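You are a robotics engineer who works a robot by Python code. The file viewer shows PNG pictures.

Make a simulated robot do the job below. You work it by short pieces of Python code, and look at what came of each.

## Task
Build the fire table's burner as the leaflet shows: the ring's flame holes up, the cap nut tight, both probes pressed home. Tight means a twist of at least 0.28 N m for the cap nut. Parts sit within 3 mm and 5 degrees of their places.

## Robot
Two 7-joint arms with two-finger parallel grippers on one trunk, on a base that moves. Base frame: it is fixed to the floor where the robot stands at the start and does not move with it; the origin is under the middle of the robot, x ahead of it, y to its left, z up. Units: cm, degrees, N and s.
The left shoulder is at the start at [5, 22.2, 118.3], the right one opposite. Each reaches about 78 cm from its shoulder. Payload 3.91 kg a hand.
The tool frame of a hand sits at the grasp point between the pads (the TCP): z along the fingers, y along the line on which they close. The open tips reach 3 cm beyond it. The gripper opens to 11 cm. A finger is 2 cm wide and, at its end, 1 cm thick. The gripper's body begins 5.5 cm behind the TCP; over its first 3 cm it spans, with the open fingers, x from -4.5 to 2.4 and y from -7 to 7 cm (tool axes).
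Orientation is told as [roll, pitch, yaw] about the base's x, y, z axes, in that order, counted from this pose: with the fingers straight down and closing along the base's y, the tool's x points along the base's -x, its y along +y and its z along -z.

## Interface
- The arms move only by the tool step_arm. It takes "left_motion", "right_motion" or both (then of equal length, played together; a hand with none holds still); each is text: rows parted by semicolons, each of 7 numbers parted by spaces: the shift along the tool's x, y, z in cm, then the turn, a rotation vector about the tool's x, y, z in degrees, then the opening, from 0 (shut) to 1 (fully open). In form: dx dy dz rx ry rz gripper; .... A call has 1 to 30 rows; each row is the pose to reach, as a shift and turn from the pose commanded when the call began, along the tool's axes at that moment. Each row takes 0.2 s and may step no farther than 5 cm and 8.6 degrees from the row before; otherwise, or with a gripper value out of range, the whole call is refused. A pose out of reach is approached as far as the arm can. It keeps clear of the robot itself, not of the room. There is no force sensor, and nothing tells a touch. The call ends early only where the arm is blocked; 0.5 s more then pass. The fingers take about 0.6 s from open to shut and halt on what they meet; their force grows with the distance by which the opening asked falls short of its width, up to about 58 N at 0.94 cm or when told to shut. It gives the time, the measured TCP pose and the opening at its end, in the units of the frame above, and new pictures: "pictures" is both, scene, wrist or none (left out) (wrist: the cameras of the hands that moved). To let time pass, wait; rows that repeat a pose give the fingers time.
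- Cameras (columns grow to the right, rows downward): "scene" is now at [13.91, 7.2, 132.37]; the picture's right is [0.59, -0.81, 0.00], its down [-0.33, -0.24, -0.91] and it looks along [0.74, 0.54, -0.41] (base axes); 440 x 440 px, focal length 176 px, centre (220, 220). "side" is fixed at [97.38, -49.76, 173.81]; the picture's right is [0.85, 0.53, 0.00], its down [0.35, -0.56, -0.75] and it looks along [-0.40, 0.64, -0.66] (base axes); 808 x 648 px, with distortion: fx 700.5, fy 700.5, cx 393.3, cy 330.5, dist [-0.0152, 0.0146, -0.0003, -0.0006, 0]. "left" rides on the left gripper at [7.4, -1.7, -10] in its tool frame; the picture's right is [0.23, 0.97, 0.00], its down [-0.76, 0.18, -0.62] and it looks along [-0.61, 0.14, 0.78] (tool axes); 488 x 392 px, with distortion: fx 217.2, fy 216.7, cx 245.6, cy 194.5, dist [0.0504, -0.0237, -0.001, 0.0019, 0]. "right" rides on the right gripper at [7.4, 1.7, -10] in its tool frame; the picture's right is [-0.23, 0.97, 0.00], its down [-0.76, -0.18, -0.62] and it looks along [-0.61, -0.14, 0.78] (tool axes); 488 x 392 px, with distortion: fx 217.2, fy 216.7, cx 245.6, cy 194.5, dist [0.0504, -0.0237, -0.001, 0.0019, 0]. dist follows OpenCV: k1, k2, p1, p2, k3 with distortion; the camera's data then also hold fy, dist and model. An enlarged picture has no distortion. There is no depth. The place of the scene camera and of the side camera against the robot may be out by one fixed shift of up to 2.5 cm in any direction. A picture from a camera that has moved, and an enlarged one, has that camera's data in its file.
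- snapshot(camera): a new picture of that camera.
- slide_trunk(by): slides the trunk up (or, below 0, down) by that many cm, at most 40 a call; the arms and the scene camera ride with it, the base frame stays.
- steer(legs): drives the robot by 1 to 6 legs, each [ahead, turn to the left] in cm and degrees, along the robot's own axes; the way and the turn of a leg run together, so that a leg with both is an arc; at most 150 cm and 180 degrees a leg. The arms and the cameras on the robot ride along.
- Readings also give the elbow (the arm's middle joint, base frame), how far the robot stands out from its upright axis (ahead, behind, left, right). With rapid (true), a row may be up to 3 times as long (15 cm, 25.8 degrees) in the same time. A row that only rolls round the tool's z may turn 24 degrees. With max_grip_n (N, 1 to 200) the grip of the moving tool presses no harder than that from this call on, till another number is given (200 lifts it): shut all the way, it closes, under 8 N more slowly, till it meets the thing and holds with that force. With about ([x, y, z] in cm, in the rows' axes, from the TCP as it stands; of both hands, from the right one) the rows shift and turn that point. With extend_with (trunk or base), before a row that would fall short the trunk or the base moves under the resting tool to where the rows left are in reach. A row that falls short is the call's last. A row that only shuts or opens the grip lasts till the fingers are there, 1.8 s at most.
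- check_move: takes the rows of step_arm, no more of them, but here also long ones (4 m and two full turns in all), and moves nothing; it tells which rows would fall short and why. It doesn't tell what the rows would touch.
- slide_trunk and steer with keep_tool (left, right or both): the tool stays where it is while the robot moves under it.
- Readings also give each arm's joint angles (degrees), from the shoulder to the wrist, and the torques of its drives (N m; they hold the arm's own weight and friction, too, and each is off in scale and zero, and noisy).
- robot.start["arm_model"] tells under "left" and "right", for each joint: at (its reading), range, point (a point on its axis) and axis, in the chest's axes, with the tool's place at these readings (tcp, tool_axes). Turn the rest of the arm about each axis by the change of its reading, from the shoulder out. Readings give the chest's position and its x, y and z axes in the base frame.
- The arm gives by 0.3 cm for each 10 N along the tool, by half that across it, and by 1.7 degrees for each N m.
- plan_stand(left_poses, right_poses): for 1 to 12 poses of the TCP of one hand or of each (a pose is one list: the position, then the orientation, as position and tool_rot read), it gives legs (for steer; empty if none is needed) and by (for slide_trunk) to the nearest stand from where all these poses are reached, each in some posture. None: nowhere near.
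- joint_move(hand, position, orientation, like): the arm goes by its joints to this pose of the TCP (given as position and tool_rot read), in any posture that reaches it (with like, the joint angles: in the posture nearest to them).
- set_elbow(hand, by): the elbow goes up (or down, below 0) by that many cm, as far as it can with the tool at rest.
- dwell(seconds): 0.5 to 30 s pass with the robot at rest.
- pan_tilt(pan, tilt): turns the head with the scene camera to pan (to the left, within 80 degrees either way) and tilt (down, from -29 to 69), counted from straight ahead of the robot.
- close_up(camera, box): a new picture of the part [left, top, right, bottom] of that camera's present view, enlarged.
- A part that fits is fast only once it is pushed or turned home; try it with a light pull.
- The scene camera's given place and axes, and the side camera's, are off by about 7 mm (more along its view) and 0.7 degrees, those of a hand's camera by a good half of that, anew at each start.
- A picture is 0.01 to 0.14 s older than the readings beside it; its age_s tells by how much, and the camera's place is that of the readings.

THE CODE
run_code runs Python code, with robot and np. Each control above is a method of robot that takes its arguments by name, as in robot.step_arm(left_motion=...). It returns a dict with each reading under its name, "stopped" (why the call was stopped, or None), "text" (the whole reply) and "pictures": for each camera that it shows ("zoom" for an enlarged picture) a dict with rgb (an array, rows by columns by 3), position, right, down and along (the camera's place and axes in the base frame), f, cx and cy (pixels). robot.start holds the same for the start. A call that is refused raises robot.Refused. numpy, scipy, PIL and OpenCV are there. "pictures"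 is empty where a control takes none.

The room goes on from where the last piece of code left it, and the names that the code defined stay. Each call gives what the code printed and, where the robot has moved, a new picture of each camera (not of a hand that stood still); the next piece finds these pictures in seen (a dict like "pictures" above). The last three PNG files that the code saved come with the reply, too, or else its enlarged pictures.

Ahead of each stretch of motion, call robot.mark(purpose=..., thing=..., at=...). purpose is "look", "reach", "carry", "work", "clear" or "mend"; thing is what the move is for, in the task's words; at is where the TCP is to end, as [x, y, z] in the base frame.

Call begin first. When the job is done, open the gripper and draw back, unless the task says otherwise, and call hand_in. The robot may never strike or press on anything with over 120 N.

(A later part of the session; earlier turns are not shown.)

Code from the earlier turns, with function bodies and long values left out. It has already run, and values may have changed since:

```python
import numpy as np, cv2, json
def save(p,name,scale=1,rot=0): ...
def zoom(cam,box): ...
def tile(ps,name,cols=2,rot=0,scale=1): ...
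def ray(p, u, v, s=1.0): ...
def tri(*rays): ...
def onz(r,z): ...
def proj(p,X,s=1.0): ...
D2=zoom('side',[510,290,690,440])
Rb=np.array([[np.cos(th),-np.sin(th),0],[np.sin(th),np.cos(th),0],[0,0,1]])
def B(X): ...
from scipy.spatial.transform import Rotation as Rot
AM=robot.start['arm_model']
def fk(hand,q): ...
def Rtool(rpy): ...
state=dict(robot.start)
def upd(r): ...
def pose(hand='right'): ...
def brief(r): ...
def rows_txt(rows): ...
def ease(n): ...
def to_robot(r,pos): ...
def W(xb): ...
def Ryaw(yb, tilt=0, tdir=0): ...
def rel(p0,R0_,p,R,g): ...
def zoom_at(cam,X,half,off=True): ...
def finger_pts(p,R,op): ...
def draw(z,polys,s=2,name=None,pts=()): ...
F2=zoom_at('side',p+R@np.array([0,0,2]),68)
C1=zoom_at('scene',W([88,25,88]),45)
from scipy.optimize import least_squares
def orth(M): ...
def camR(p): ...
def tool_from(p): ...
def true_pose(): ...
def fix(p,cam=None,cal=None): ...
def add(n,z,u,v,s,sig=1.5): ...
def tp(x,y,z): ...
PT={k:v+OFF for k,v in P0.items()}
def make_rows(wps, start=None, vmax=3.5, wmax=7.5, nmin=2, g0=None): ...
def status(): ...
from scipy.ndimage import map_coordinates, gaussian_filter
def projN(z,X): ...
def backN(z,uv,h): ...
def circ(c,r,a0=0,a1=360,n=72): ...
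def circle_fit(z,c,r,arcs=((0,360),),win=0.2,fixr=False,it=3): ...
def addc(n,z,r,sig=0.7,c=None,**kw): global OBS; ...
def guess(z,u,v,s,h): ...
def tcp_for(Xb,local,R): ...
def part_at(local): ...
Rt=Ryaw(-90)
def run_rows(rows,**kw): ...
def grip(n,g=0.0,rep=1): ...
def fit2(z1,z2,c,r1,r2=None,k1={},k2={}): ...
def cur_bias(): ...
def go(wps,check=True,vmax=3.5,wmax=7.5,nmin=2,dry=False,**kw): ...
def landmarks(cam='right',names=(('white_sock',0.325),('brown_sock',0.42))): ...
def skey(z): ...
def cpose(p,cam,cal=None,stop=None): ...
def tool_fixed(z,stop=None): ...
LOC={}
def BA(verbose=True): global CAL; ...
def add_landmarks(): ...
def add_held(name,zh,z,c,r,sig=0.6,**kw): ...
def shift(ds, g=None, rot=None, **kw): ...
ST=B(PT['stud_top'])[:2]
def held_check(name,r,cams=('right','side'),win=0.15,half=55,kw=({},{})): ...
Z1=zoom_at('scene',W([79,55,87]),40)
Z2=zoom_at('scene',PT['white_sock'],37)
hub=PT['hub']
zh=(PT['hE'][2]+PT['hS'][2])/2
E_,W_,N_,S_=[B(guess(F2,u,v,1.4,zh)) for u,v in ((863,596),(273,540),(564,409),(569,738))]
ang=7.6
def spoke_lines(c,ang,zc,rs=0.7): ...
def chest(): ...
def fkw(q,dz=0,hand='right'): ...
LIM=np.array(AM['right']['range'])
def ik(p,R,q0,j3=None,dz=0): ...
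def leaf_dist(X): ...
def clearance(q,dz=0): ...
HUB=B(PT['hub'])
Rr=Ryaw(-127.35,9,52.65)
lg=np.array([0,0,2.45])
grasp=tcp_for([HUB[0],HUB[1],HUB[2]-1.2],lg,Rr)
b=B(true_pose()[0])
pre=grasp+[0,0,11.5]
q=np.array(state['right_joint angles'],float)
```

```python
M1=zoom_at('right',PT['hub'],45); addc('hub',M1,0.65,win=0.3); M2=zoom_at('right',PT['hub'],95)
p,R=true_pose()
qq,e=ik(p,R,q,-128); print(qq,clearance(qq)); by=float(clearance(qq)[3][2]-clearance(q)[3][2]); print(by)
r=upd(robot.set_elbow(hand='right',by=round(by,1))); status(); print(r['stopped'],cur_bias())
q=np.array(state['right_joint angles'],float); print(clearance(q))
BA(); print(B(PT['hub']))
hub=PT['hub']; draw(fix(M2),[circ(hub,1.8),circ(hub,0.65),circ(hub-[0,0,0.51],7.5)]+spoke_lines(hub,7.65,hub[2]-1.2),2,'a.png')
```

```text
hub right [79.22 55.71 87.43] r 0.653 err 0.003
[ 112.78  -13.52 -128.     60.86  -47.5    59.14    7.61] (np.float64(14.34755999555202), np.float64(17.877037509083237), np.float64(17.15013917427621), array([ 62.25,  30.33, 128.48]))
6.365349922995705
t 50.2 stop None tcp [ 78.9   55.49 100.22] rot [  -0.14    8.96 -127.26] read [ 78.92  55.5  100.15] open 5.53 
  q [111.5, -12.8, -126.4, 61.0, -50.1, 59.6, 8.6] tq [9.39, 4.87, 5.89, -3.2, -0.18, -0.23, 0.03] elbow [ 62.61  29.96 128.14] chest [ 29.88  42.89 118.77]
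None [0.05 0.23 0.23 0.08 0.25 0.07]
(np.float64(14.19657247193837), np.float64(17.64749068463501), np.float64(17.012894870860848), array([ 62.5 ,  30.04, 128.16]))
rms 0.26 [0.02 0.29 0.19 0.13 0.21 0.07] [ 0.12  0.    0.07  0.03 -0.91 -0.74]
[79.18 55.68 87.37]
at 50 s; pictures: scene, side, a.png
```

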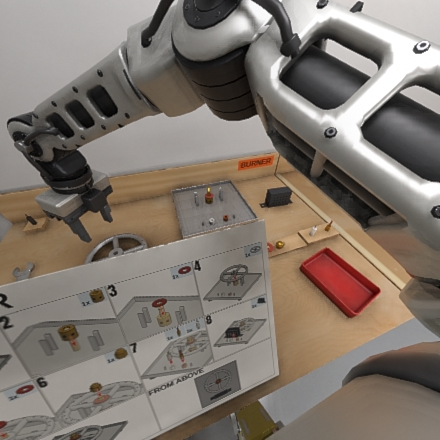

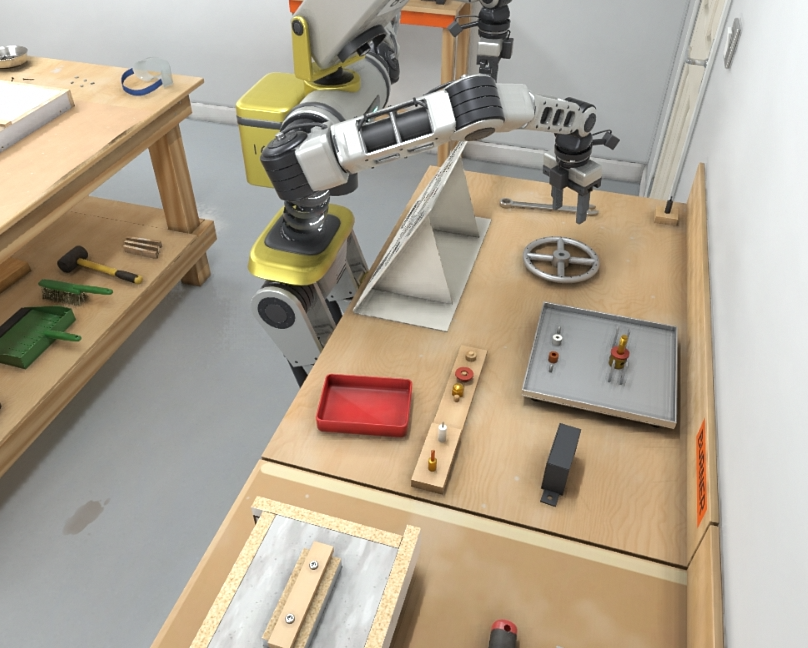

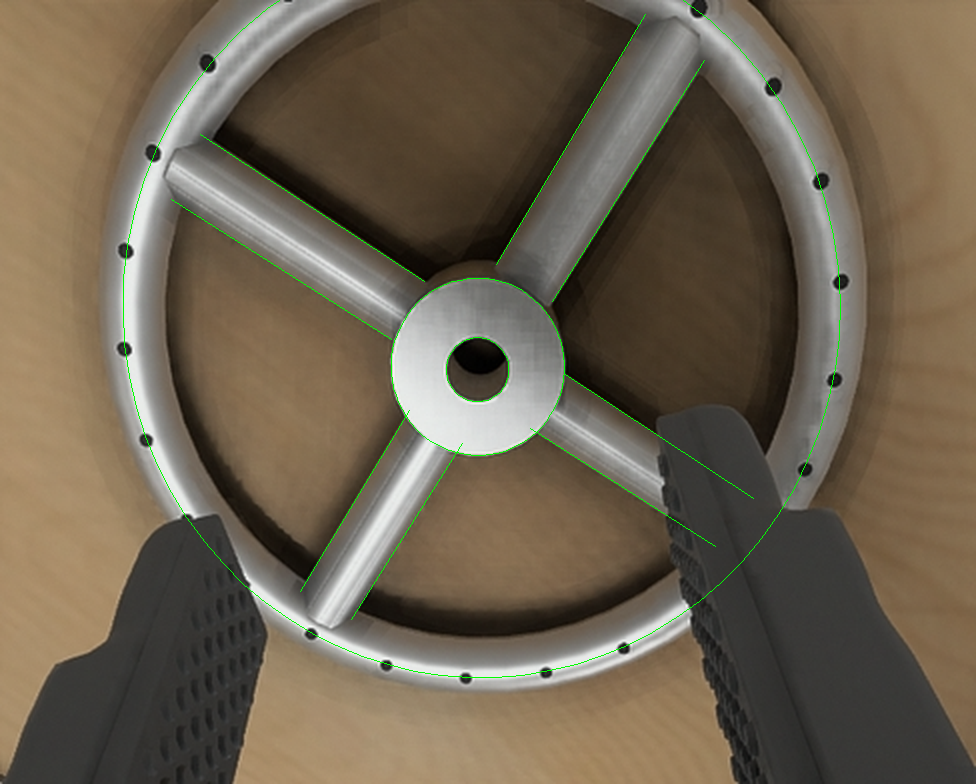

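```python
HUB=B(PT['hub']); grasp=tcp_for([HUB[0],HUB[1],HUB[2]-1.2],lg,Rr)
go([(grasp+[0,0,3.6],Rr,None)],vmax=2)
q=np.array(state['right_joint angles'],float); c=clearance(q); print(c)
qq,e=ik(grasp,Rr,q); c2=clearance(qq); print(qq,c2)
if c2[0]>7.3:
    go([(grasp,Rr,None)],vmax=1.2)
    q=np.array(state['right_joint angles'],float); print(clearance(q))
    p,R=true_pose(); print('hub in tool',R.T@(PT['hub']-[0,0,1.2]-p))
    M1=zoom_at('right',PT['hub'],80); M2=zoom_at('side',PT['hub'],68); tile([M1,M2],'a.png')
```

```text
t 51.7 stop None tcp [78.74 55.26 92.12] rot [   0.28    8.9  -127.12] read [78.79 55.24 91.95] open 5.53 
  q [97.8, -11.4, -121.7, 59.5, -67.4, 57.7, 14.0] tq [10.13, 2.23, 5.41, -2.04, -0.11, -0.32, 0.06] elbow [ 64.04  29.54 121.77] chest [ 29.95  42.91 118.63]
  true-cmd [-0.17  0.12  0.16 -0.16  0.09  0.26]
(np.float64(9.459721846845486), np.float64(12.31652988697088), np.float64(12.246258732103236), array([ 64.2 ,  29.52, 121.51]))
[  93.28  -12.61 -123.54   56.09  -68.65   55.41   12.88] (np.float64(7.741551892767047), np.float64(10.439265186082938), np.float64(10.439265186082938), array([ 64.16,  30.09, 119.17]))
t 52.9 stop None tcp [79.18 55.28 88.63] rot [  -0.37    9.06 -127.56] read [79.15 55.32 88.66] open 5.53 
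  q [92.3, -12.5, -122.4, 54.9, -69.3, 56.2, 12.4] tq [10.29, 0.31, 5.71, -1.81, -0.15, -0.36, -0.06] elbow [ 64.23  29.9  118.72] chest [ 29.87  42.77 118.8 ]
  true-cmd [0.06 0.02 0.2  0.11 0.34 0.1 ]
(np.float64(7.566616361313579), np.float64(10.185424174573315), np.float64(10.185424174573315), array([ 64.09,  29.91, 118.89]))
hub in tool [-0.07 -0.22  2.48]
at 53 s; pictures: scene, right, side, a.png
```

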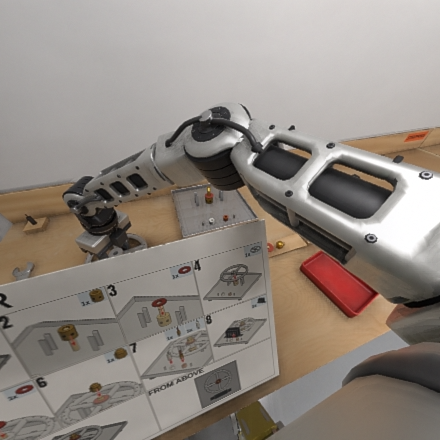

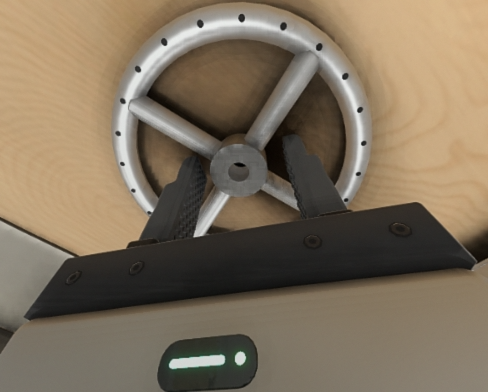

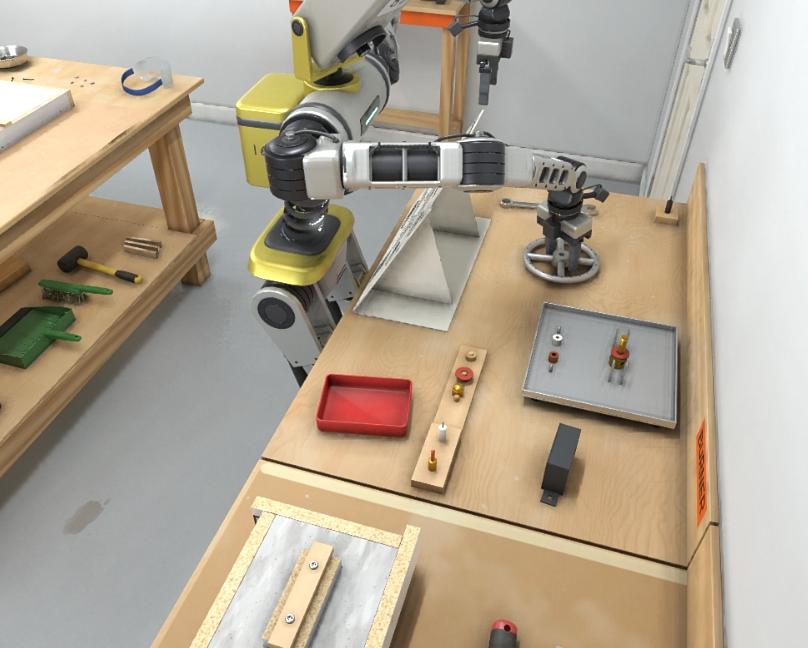

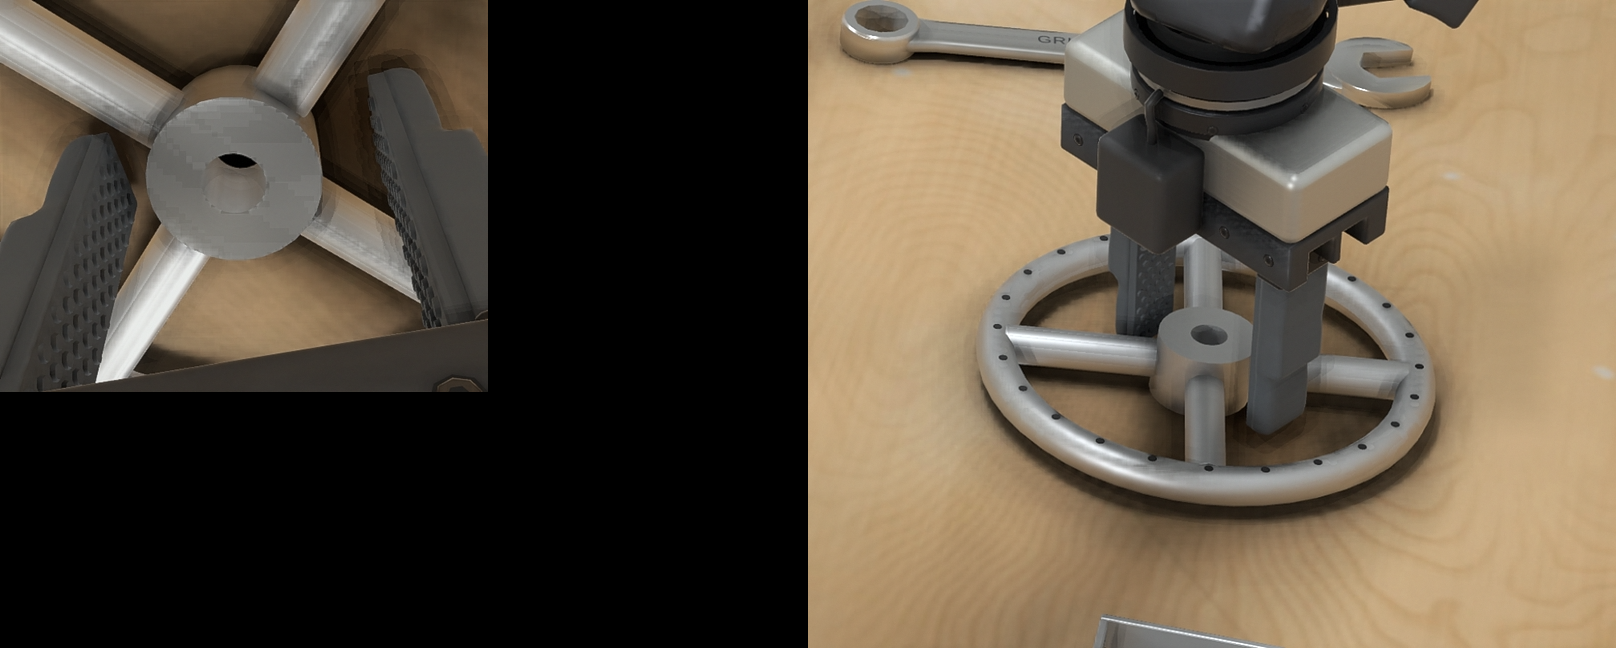

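```python
grip(35)
if 3.5<state['right_opening']<4.3:
    p,R=true_pose(); Rp=Ryaw(-135,9,45); LOC['hubtop']=lg+Rr.T@np.array([0,0,1.2])
    robot.mark(purpose='carry',thing='burner ring',at=list(tcp_for([*ST,92.65],LOC['hubtop'],Rp)))
    go([(p+[0,0,6],Rr,None),(W([82,47,100.3]),Ryaw(-129,9,51),None),(W([90.5,28.5,100.6]),Ryaw(-134,9,46),None),(tcp_for([*ST,97.4],LOC['hubtop'],Rp),Rp,None)],vmax=2.4)
    p,R=true_pose(); c0=p+R@LOC['hubtop']
    N1=zoom_at('right',c0,50); N2=zoom_at('side',c0,68); N3=zoom_at('right',c0,150); N4=zoom_at('scene',c0,37)
    save(N2,'a.png',1.6); save(N3,'b.png',2.4); save(N4,'c.png',2)
```

```text
t 58.0 stop None tcp [79.   55.26 88.65] rot [   0.06    9.04 -127.47] read [79.1  55.33 88.54] open 3.9 
  q [92.5, -12.7, -122.7, 55.1, -69.7, 56.0, 12.8] tq [9.69, 0.55, 5.93, -1.76, 0.06, -0.28, 0.02] elbow [ 64.28  30.15 118.72] chest [ 29.9   42.84 118.63]
  true-cmd [-0.11  0.01  0.22 -0.17  0.02  0.13]
t 62.5 stop None tcp [92.88 24.15 98.37] rot [  -0.43    9.02 -134.98] read [92.79 24.24 98.25] open 3.9 
  q [98.5, 22.6, -115.5, 48.5, -65.4, 70.9, -21.6] tq [12.46, -1.11, 6.74, -1.84, -0.02, -0.43, 0.05] elbow [ 63.99  11.88 121.85] chest [ 29.93  42.82 118.63]
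  true-cmd [ 0.23  0.02 -0.03  0.14  0.29  0.22]
at 63 s; pictures: scene, right, side, a.png, b.png, c.png
```

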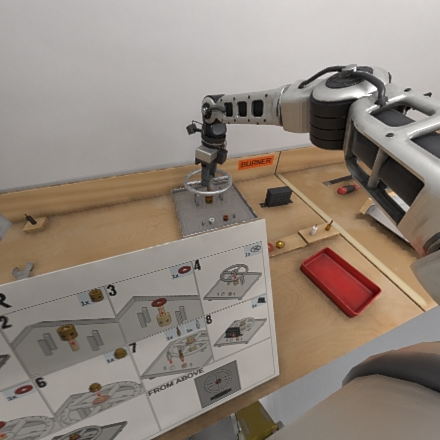

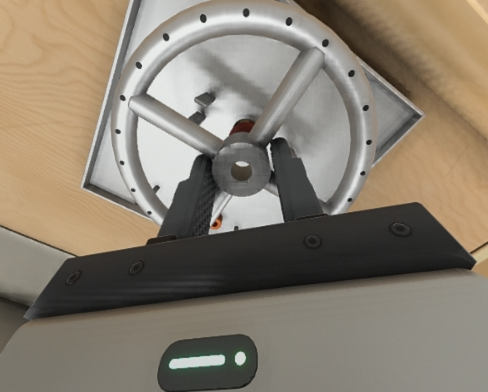

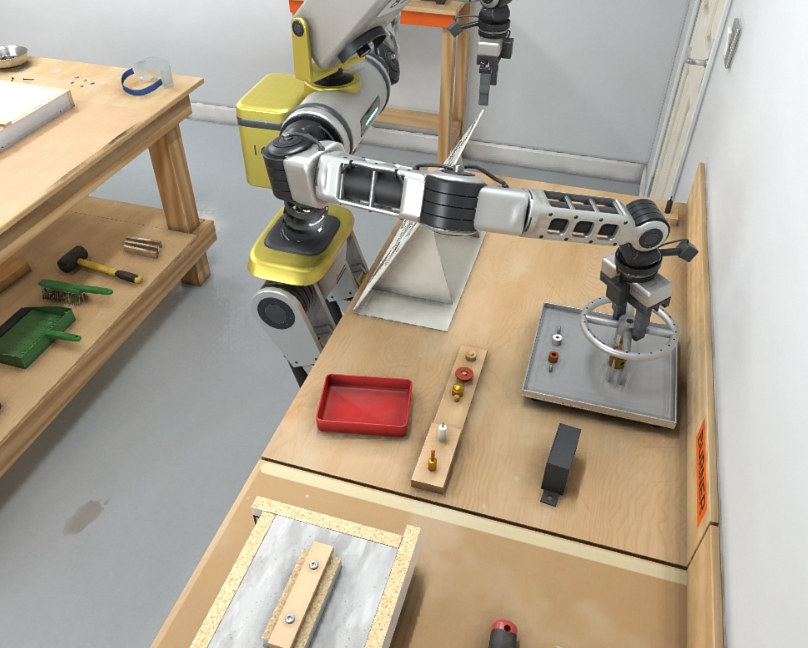

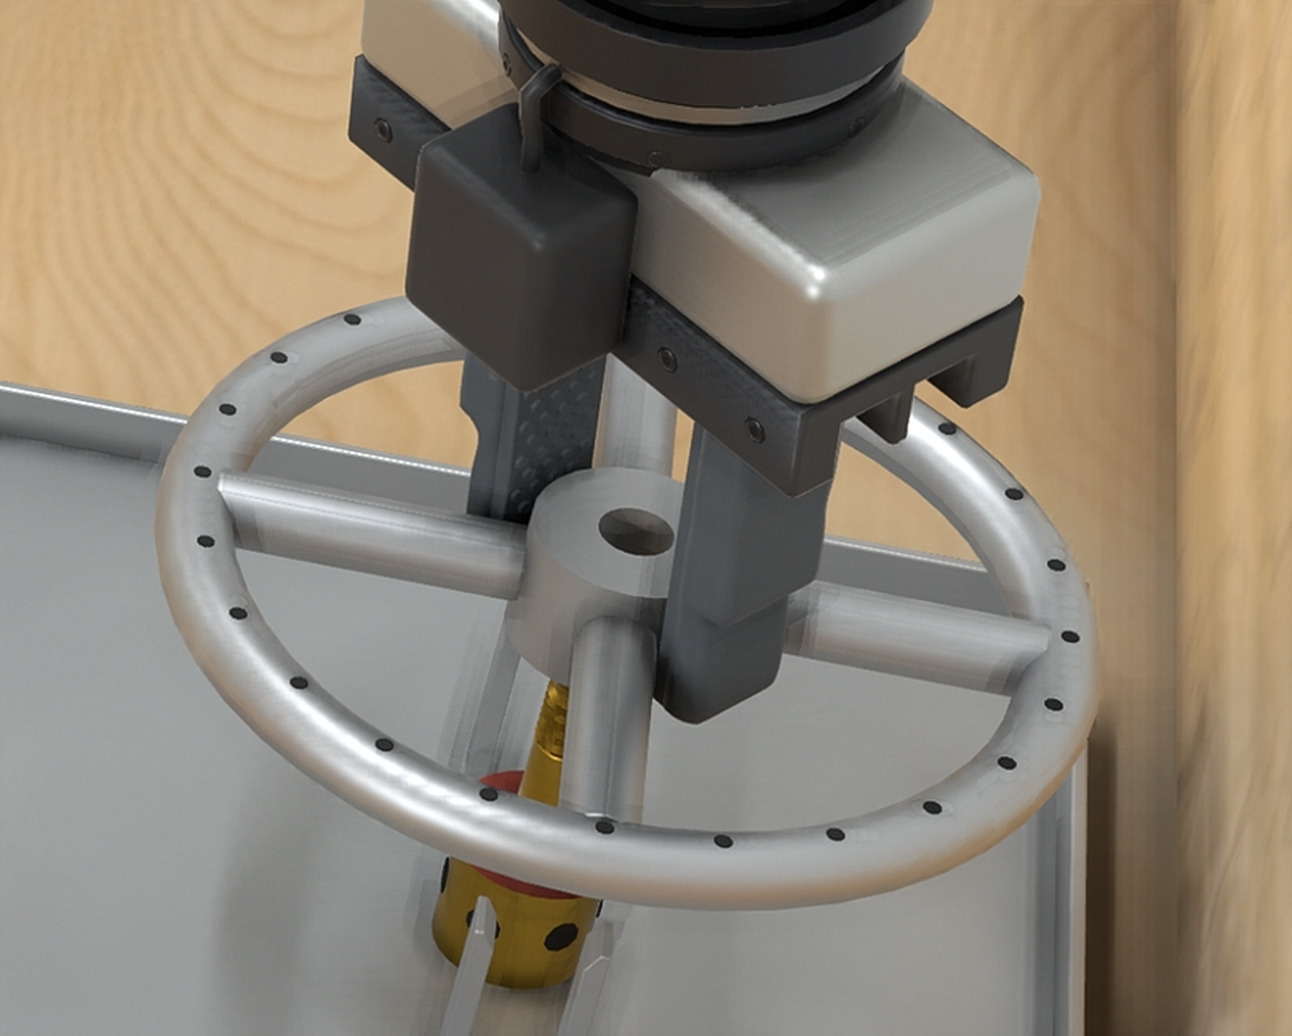

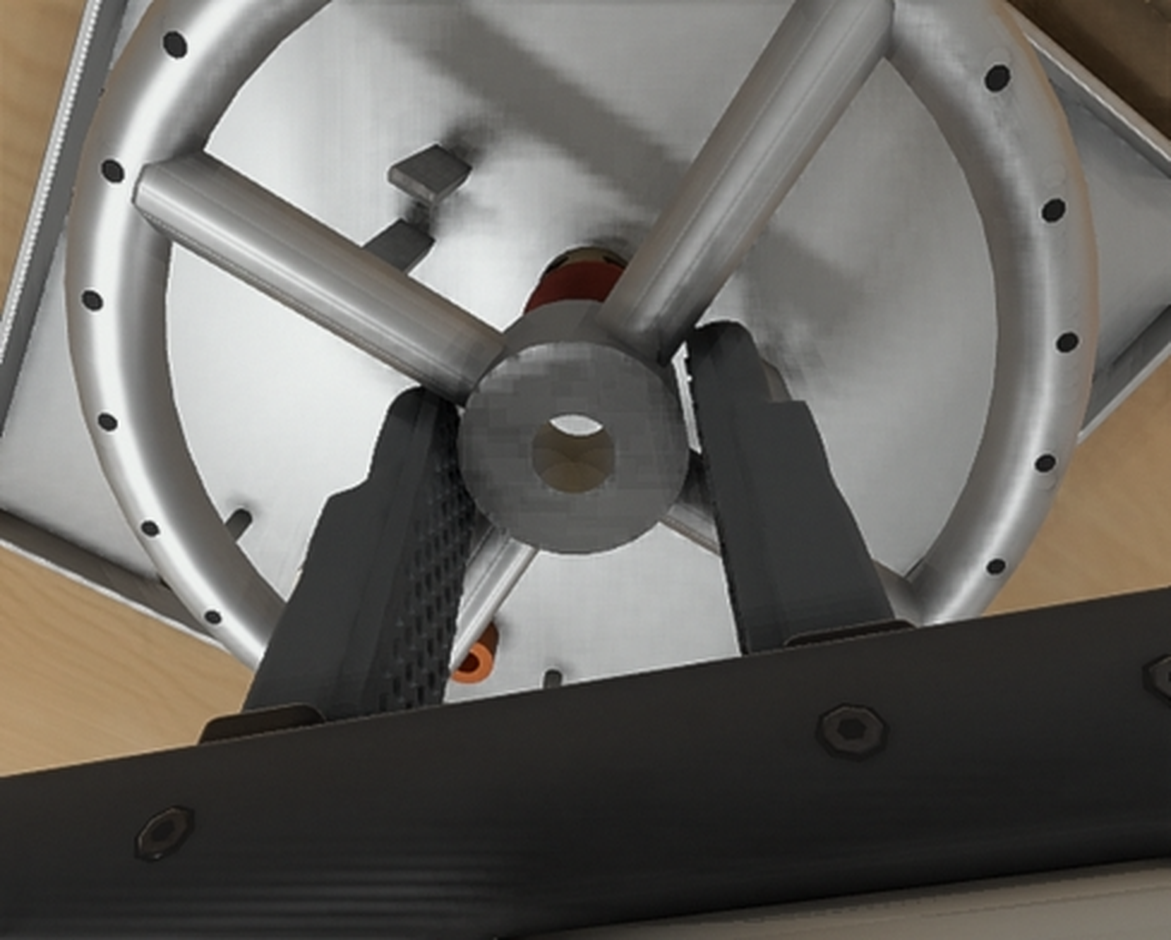

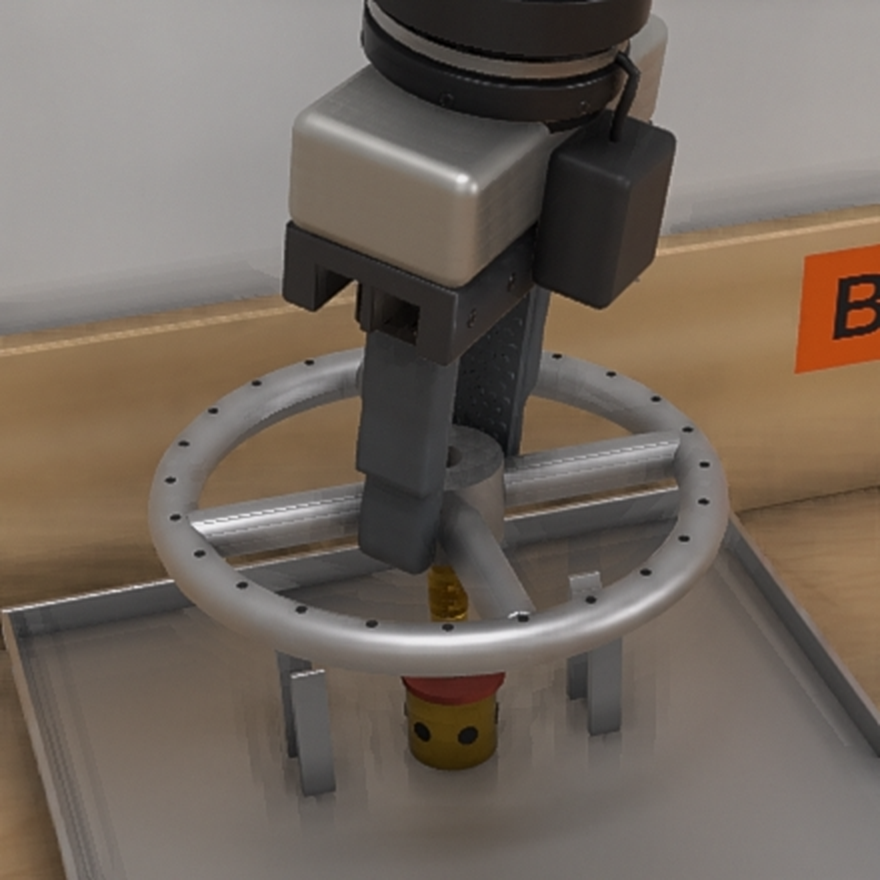

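```python
from scipy import ndimage
HOLES=np.array([[7.5*np.cos(a),7.5*np.sin(a),-0.51] for a in np.radians(np.arange(24)*15)])
def find_blobs(z,uv,rad,win):
    g=z['rgb'].astype(float).mean(2); out=[]
    for k,(u,v) in enumerate(uv):
        u0,v0=int(u),int(v)
        if u0-win<0 or v0-win<0 or u0+win>=g.shape[1] or v0+win>=g.shape[0]: continue
        w=g[v0-win:v0+win+1,u0-win:u0+win+1]; med=np.median(w); lo=gaussian_filter(w,0.7).min()
        if med<85 or lo>0.6*med: continue
        lab,n=ndimage.label(w<(lo+med)/2-0.1*(med-lo))
        best=None
        for i in range(1,n+1):
            m=lab==i; a=m.sum()
            if m[0].any() or m[-1].any() or m[:,0].any() or m[:,-1].any() or a<0.3*np.pi*rad**2 or a>2.5*np.pi*rad**2: continue
            cy,cx=ndimage.center_of_mass(m); d=np.hypot(cx-win,cy-win)
            if best is None or d<best[0]: best=(d,u0-win+cx+0.5,v0-win+cy+0.5)
        if best: out.append((k,best[1],best[2]))
    return out
def ring_fit(pics,c,Rg_,sigs):
    x=np.r_[c,0,0,0]
    def pts(x): return x[:3]+HOLES@(Rot.from_rotvec(np.radians(W(x[3:6]))).as_matrix()@Rg_).T
    for it in range(2):
        det=[]
        for z,sg in zip(pics,sigs):
            zf=fix(z); d=np.linalg.norm(zf['position']-c); rad=0.15*z['f']/d
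            det.append((zf,find_blobs(z,projN(zf,pts(x)),rad,int(rad*3.2+3)),sg))
        def res(x):
            P=pts(x); return np.concatenate([((projN(zf,P[[b[0] for b in bl]])-np.array([b[1:] for b in bl]))/sg).ravel() for zf,bl,sg in det if bl])
        s=least_squares(res,x,loss='soft_l1'); x=s.x
    for zf,bl,sg in det:
        if bl: e=projN(zf,pts(x)[[b[0] for b in bl]])-np.array([b[1:] for b in bl]); print('  ',zf['cam'],len(bl),'mean',e.mean(0),'sd',e.std(0))
    Rw=Rot.from_rotvec(np.radians(W(x[3:6]))).as_matrix()@Rg_
    print('top',B(x[:3]),'rot',x[3:],'bottom',B(x[:3]+Rw@[0,0,-2.4])); return x[:3],Rw
N5=zoom_at('scene',PT['white_sock'],37); addc('white_sock',N5,0.85,arcs=((-90,90),),win=0.3,sig=1); addc('brown_sock',N5,0.42,win=0.25,sig=1); BA()
N6=dict(zoom('right',[100,0,390,232])); N6['cam']='right'
ring_fit([N2],c0,Rb,[0.5]); ring_fit([N6],c0,Rb,[0.5]); ring_fit([N2,N4],c0,Rb,[0.5,0.5]); rc,Rw=ring_fit([N2,N6,N4],c0,Rb,[0.5,1.5,0.5])
print('stud',B(PT['stud_top']))
c_,r_,e,uv=circle_fit(N2,rc,0.65,win=0.12); print(B(c_),r_)
```

```text
white_sock scene [81.82 26.82 88.7 ] r 0.849 err 0.008
brown_sock scene [81.8  22.01 88.69] r 0.401 err 0.008
rms 0.26 [0.02 0.29 0.19 0.13 0.21 0.07] [ 0.12  0.    0.07  0.03 -0.91 -0.74]
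   side 18 mean [-0.01  0.03] sd [0.24 0.27]
top [92.97 24.48 97.28] rot [ 0.34  0.18 -0.09] bottom [92.96 24.49 94.88]
   right 16 mean [-0.01 -0.01] sd [0.11 0.11]
top [93.12 24.47 97.28] rot [ 0.3   0.15 -0.04] bottom [93.12 24.48 94.88]
   side 18 mean [ 0.14 -0.12] sd [0.24 0.28]
   scene 21 mean [0.22 0.27] sd [0.17 0.14]
top [92.97 24.45 97.31] rot [ 0.34  0.19 -0.09] bottom [92.96 24.47 94.91]
   side 18 mean [ 0.38 -0.03] sd [0.27 0.27]
   right 16 mean [-1.95  4.55] sd [0.55 1.15]
   scene 21 mean [0.18 0.24] sd [0.2  0.14]
top [92.98 24.45 97.31] rot [ 0.3   0.15 -0.14] bottom [92.97 24.46 94.91]
stud [92.81 24.41 93.77]
[92.96 24.43 97.31] 0.6509280052003699
at 66 s; pictures: 307_zoom.png, 308_zoom.png
```

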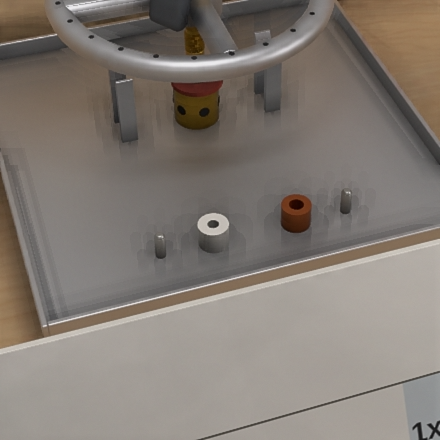

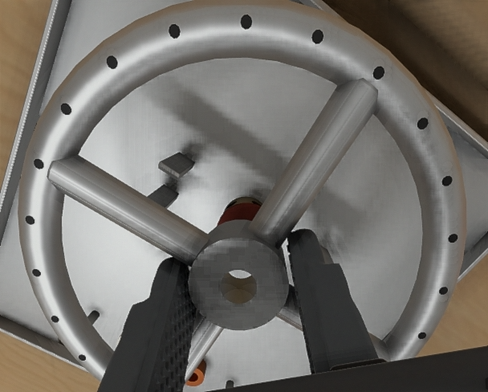

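```python
ST=B(PT['stud_top'])[:2]
def ring_now(c):
    a=zoom_at('side',c,68); b=zoom_at('scene',c,37); d=zoom_at('scene',PT['white_sock'],37)
    addc('white_sock',d,0.85,arcs=((-90,90),),win=0.3,sig=1); addc('brown_sock',d,0.42,win=0.25,sig=1); BA(False)
    rc,Rw=ring_fit([a,b],c,Rb,[0.5,0.5]); return rc,Rw,a,b
shift([[-0.09,-0.04,-0.3],[-0.15,-0.06,-0.7],[-0.15,-0.06,-0.9]])
rc,Rw,N2,N4=ring_now(rc+W([-0.15,-0.06,-0.9])); bot=B(rc+Rw@[0,0,-2.4]); err=ST-bot[:2]; print('err',err)
```

```text
t 68.5 stop None tcp [92.61 24.15 97.66] rot [  -0.41    8.83 -135.09] read [92.66 24.17 97.5 ] open 3.9 
  q [97.8, 23.0, -115.7, 49.4, -65.9, 69.7, -21.2] tq [12.61, -0.98, 7.09, -2.12, 0.08, -0.39, -0.01] elbow [ 63.78  11.98 121.53] chest [ 29.93  42.83 118.63]
  true-cmd [ 0.13  0.07  0.16 -0.    0.42  0.1 ]
white_sock scene [81.82 26.82 88.7 ] r 0.850 err 0.008
brown_sock scene [81.81 22.01 88.69] r 0.400 err 0.009
   side 18 mean [ 0.14 -0.14] sd [0.23 0.31]
   scene 21 mean [0.24 0.29] sd [0.16 0.14]
top [92.81 24.39 96.38] rot [ 0.37  0.16 -0.1 ] bottom [92.8  24.41 93.98]
err [0.01 0.  ]
at 69 s; pictures: scene, right, side, 313_zoom.png, 315_zoom.png, 317_zoom.png
```

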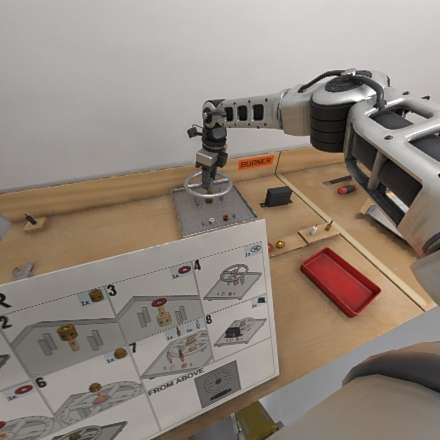

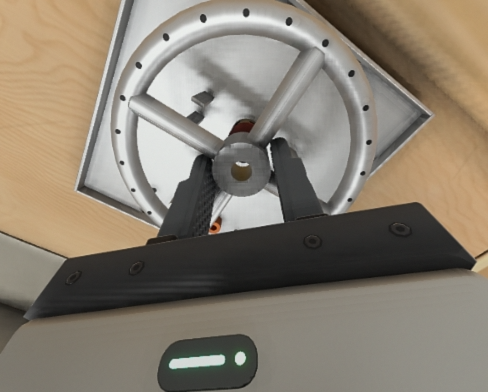

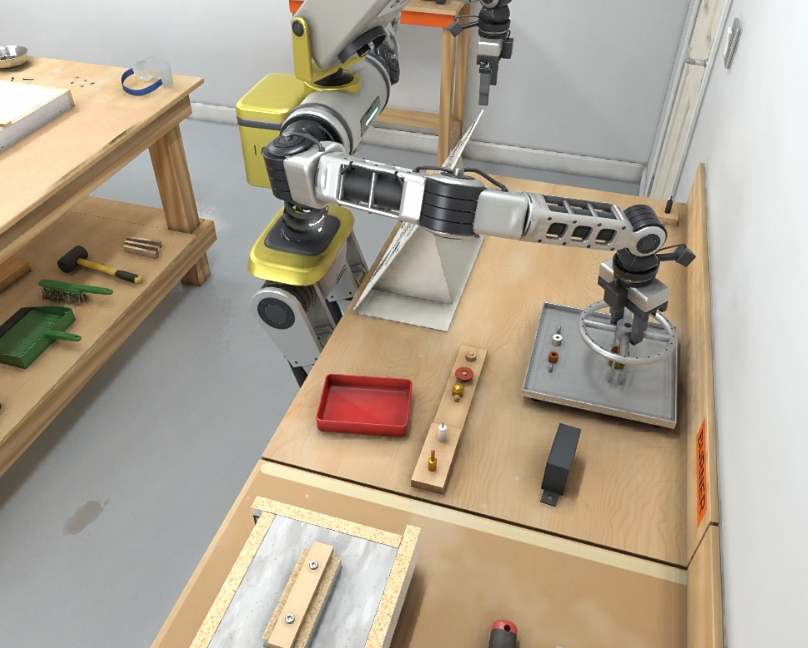

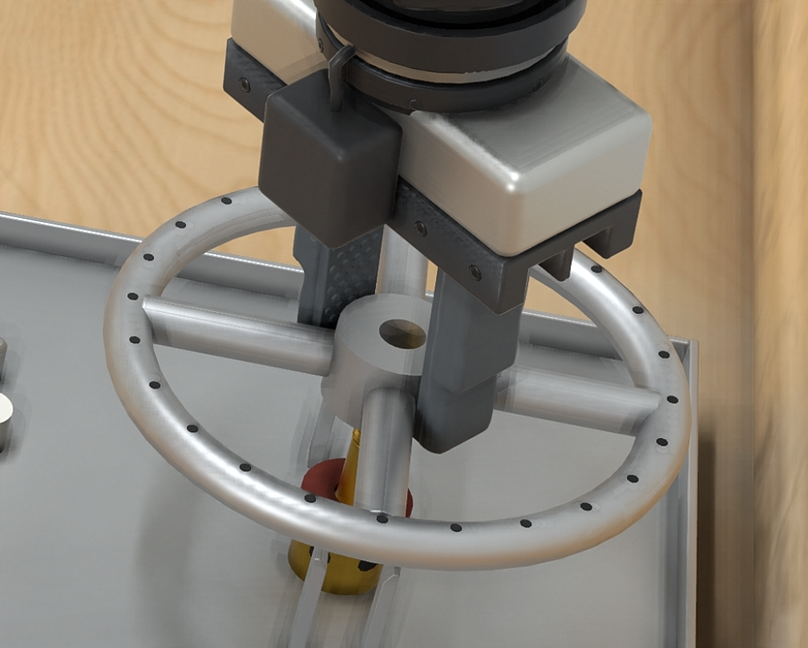

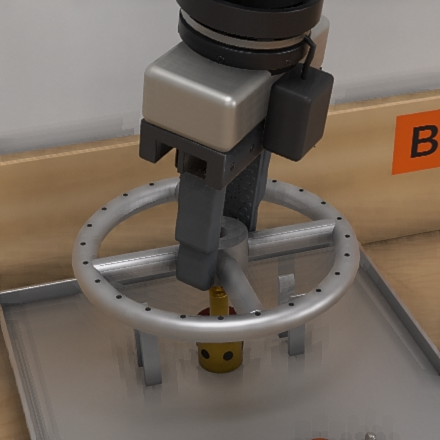

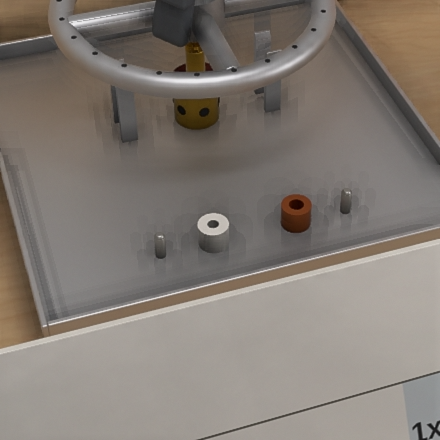

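```python
shift([[0,0,-3.76*s] for s in ease(8)])
rc,Rw,N2,N4=ring_now(rc+W([0,0,-3.76]))
```

```text
t 72.9 stop None tcp [92.58 24.16 93.72] rot [  -0.36    8.96 -135.  ] read [92.56 24.19 93.56] open 3.89 
  q [93.5, 22.1, -115.8, 47.5, -66.7, 66.4, -22.1] tq [12.75, -0.86, 7.16, -2.33, 0.05, -0.4, -0.08] elbow [ 64.39  12.36 119.5 ] chest [ 29.92  42.84 118.63]
  true-cmd [ 0.1   0.08 -0.02  0.05  0.29  0.19]
white_sock scene [81.82 26.82 88.7 ] r 0.847 err 0.006
brown_sock scene [81.81 22.01 88.69] r 0.401 err 0.008
   side 18 mean [ 0.14 -0.11] sd [0.17 0.24]
   scene 21 mean [0.22 0.26] sd [0.16 0.11]
top [92.86 24.4  92.6 ] rot [ 0.37  0.14 -0.07] bottom [92.85 24.41 90.2 ]
at 73 s; pictures: scene, right, side, 323_zoom.png, 325_zoom.png, 327_zoom.png
```

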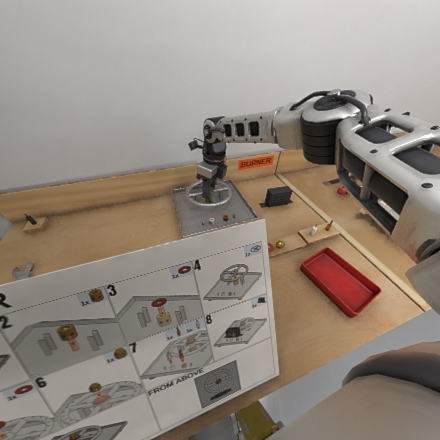

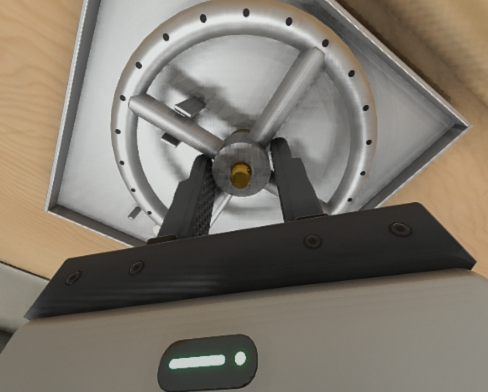

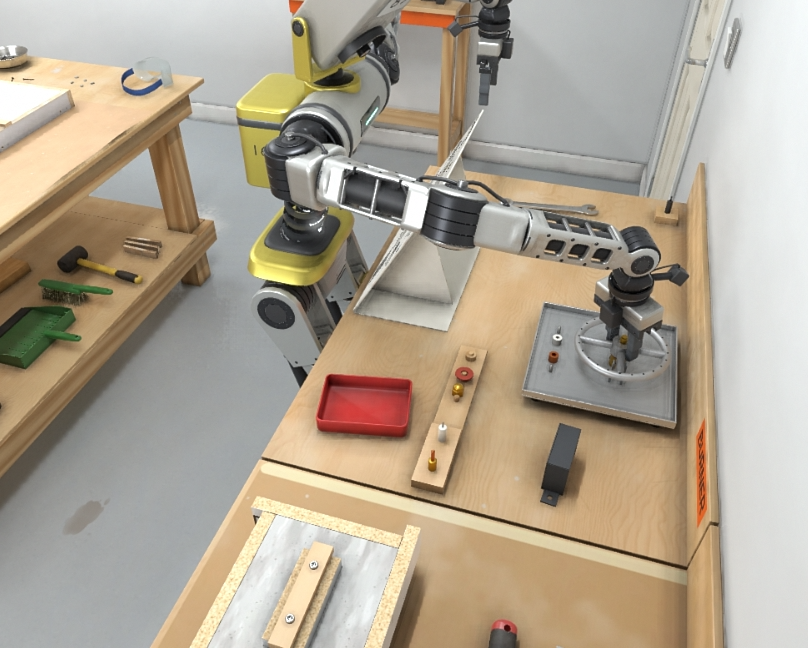

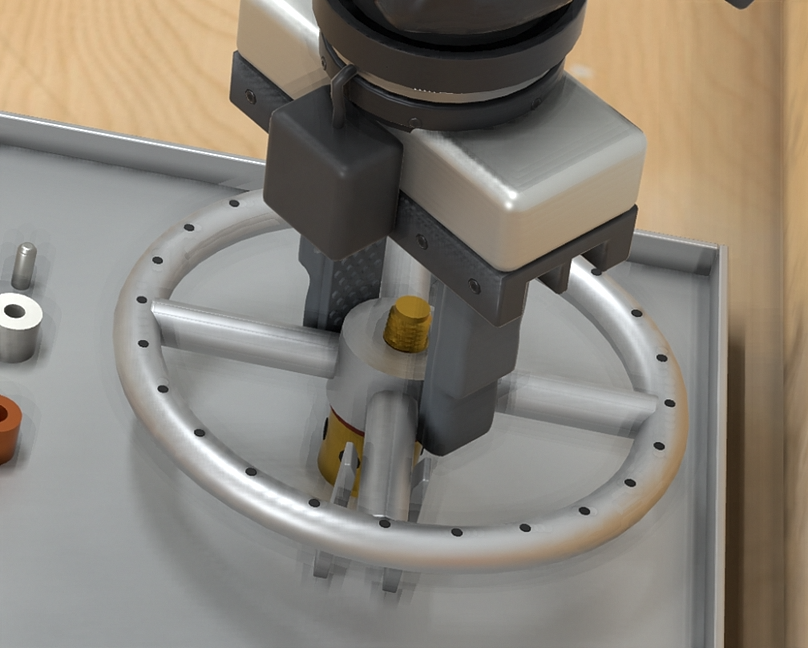

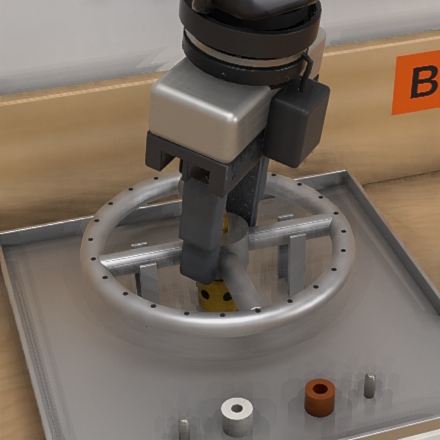

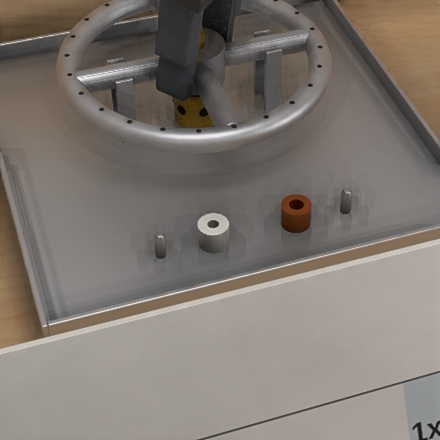

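```python
robot.mark(purpose='clear',thing='burner ring',at=list(W([*ST,99])))
grip(35,4.8/11)
g=B(PT['g2']); tgt=W([g[0],g[1],89.6]); BG=[0.03,0.2,0.35,-0.15,0.15,0.05]
robot.mark(purpose='reach',thing='second gasket',at=list(tgt))
p,R=true_pose()
go([(p+[0,0,4.6],R,None),(W([86,21.5,99.5]),Ryaw(-122,6,58),None),(W([71,15.5,96]),Ryaw(-94),4.3,BG),(W([g[0],g[1],92]),Rt,4.3,BG),(tgt,Rt,4.3,BG)],vmax=2.6)
G1=zoom_at('right',PT['g2'],55); G2=zoom_at('side',PT['g2'],68)
X=fit2(G1,G2,PT['g2'],0.65,1.6,dict(win=0.2),dict(win=0.15,arcs=((10,170),))); p,R=true_pose(); print(R.T@(X-p))
rc,Rw,N2,N4=ring_now(rc)
tile([np.array(draw(fix(G1),[circ(X,1.6),circ(X-[0,0,0.3],1.6)],1.6)),np.array(draw(fix(G2),[circ(X,1.6),circ(X-[0,0,0.3],1.6)],1)),N2,N4],'a.png')
```

```text
t 73.8 stop None tcp [92.51 24.2  94.17] rot [  -0.33    9.   -134.91] read [92.64 24.3  93.93] open 4.78 
  q [93.7, 22.1, -115.8, 47.4, -66.7, 66.6, -22.1] tq [11.2, 0.33, 5.76, -1.45, 0.03, -0.27, -0.01] elbow [ 64.34  12.32 119.57] chest [ 29.9   42.84 118.64]
  true-cmd [0.02 0.13 0.43 0.06 0.24 0.27]
t 77.3 stop None tcp [67.52 14.07 89.4 ] rot [  0.16   0.25 -90.25] read [67.52 13.99 89.57] open 4.38 
  q [101.0, 67.4, -124.4, 117.0, -97.4, 66.2, -37.7] tq [6.02, -2.18, 6.99, 0.35, -0.09, -0.19, 0.03] elbow [ 49.99  -5.84 120.15] chest [ 29.96  42.76 118.73]
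  true-cmd [ 0.12 -0.03  0.15  0.1  -0.02 -0.2 ]
fit [67.48 14.36 87.04] r 0.649 1.586 err 0.004 0.006 [0.03 0.03]
[ 0.28 -0.05  2.37]
white_sock scene [81.81 26.81 88.7 ] r 0.846 err 0.006
brown_sock scene [81.8  22.01 88.69] r 0.399 err 0.008
   side 24 mean [ 0.11 -0.08] sd [0.22 0.27]
   scene 24 mean [0.21 0.23] sd [0.17 0.13]
top [92.84 24.41 92.61] rot [ 0.01 -0.02 -0.07] bottom [92.84 24.41 90.21]
at 77 s; pictures: scene, right, side, a.png
```

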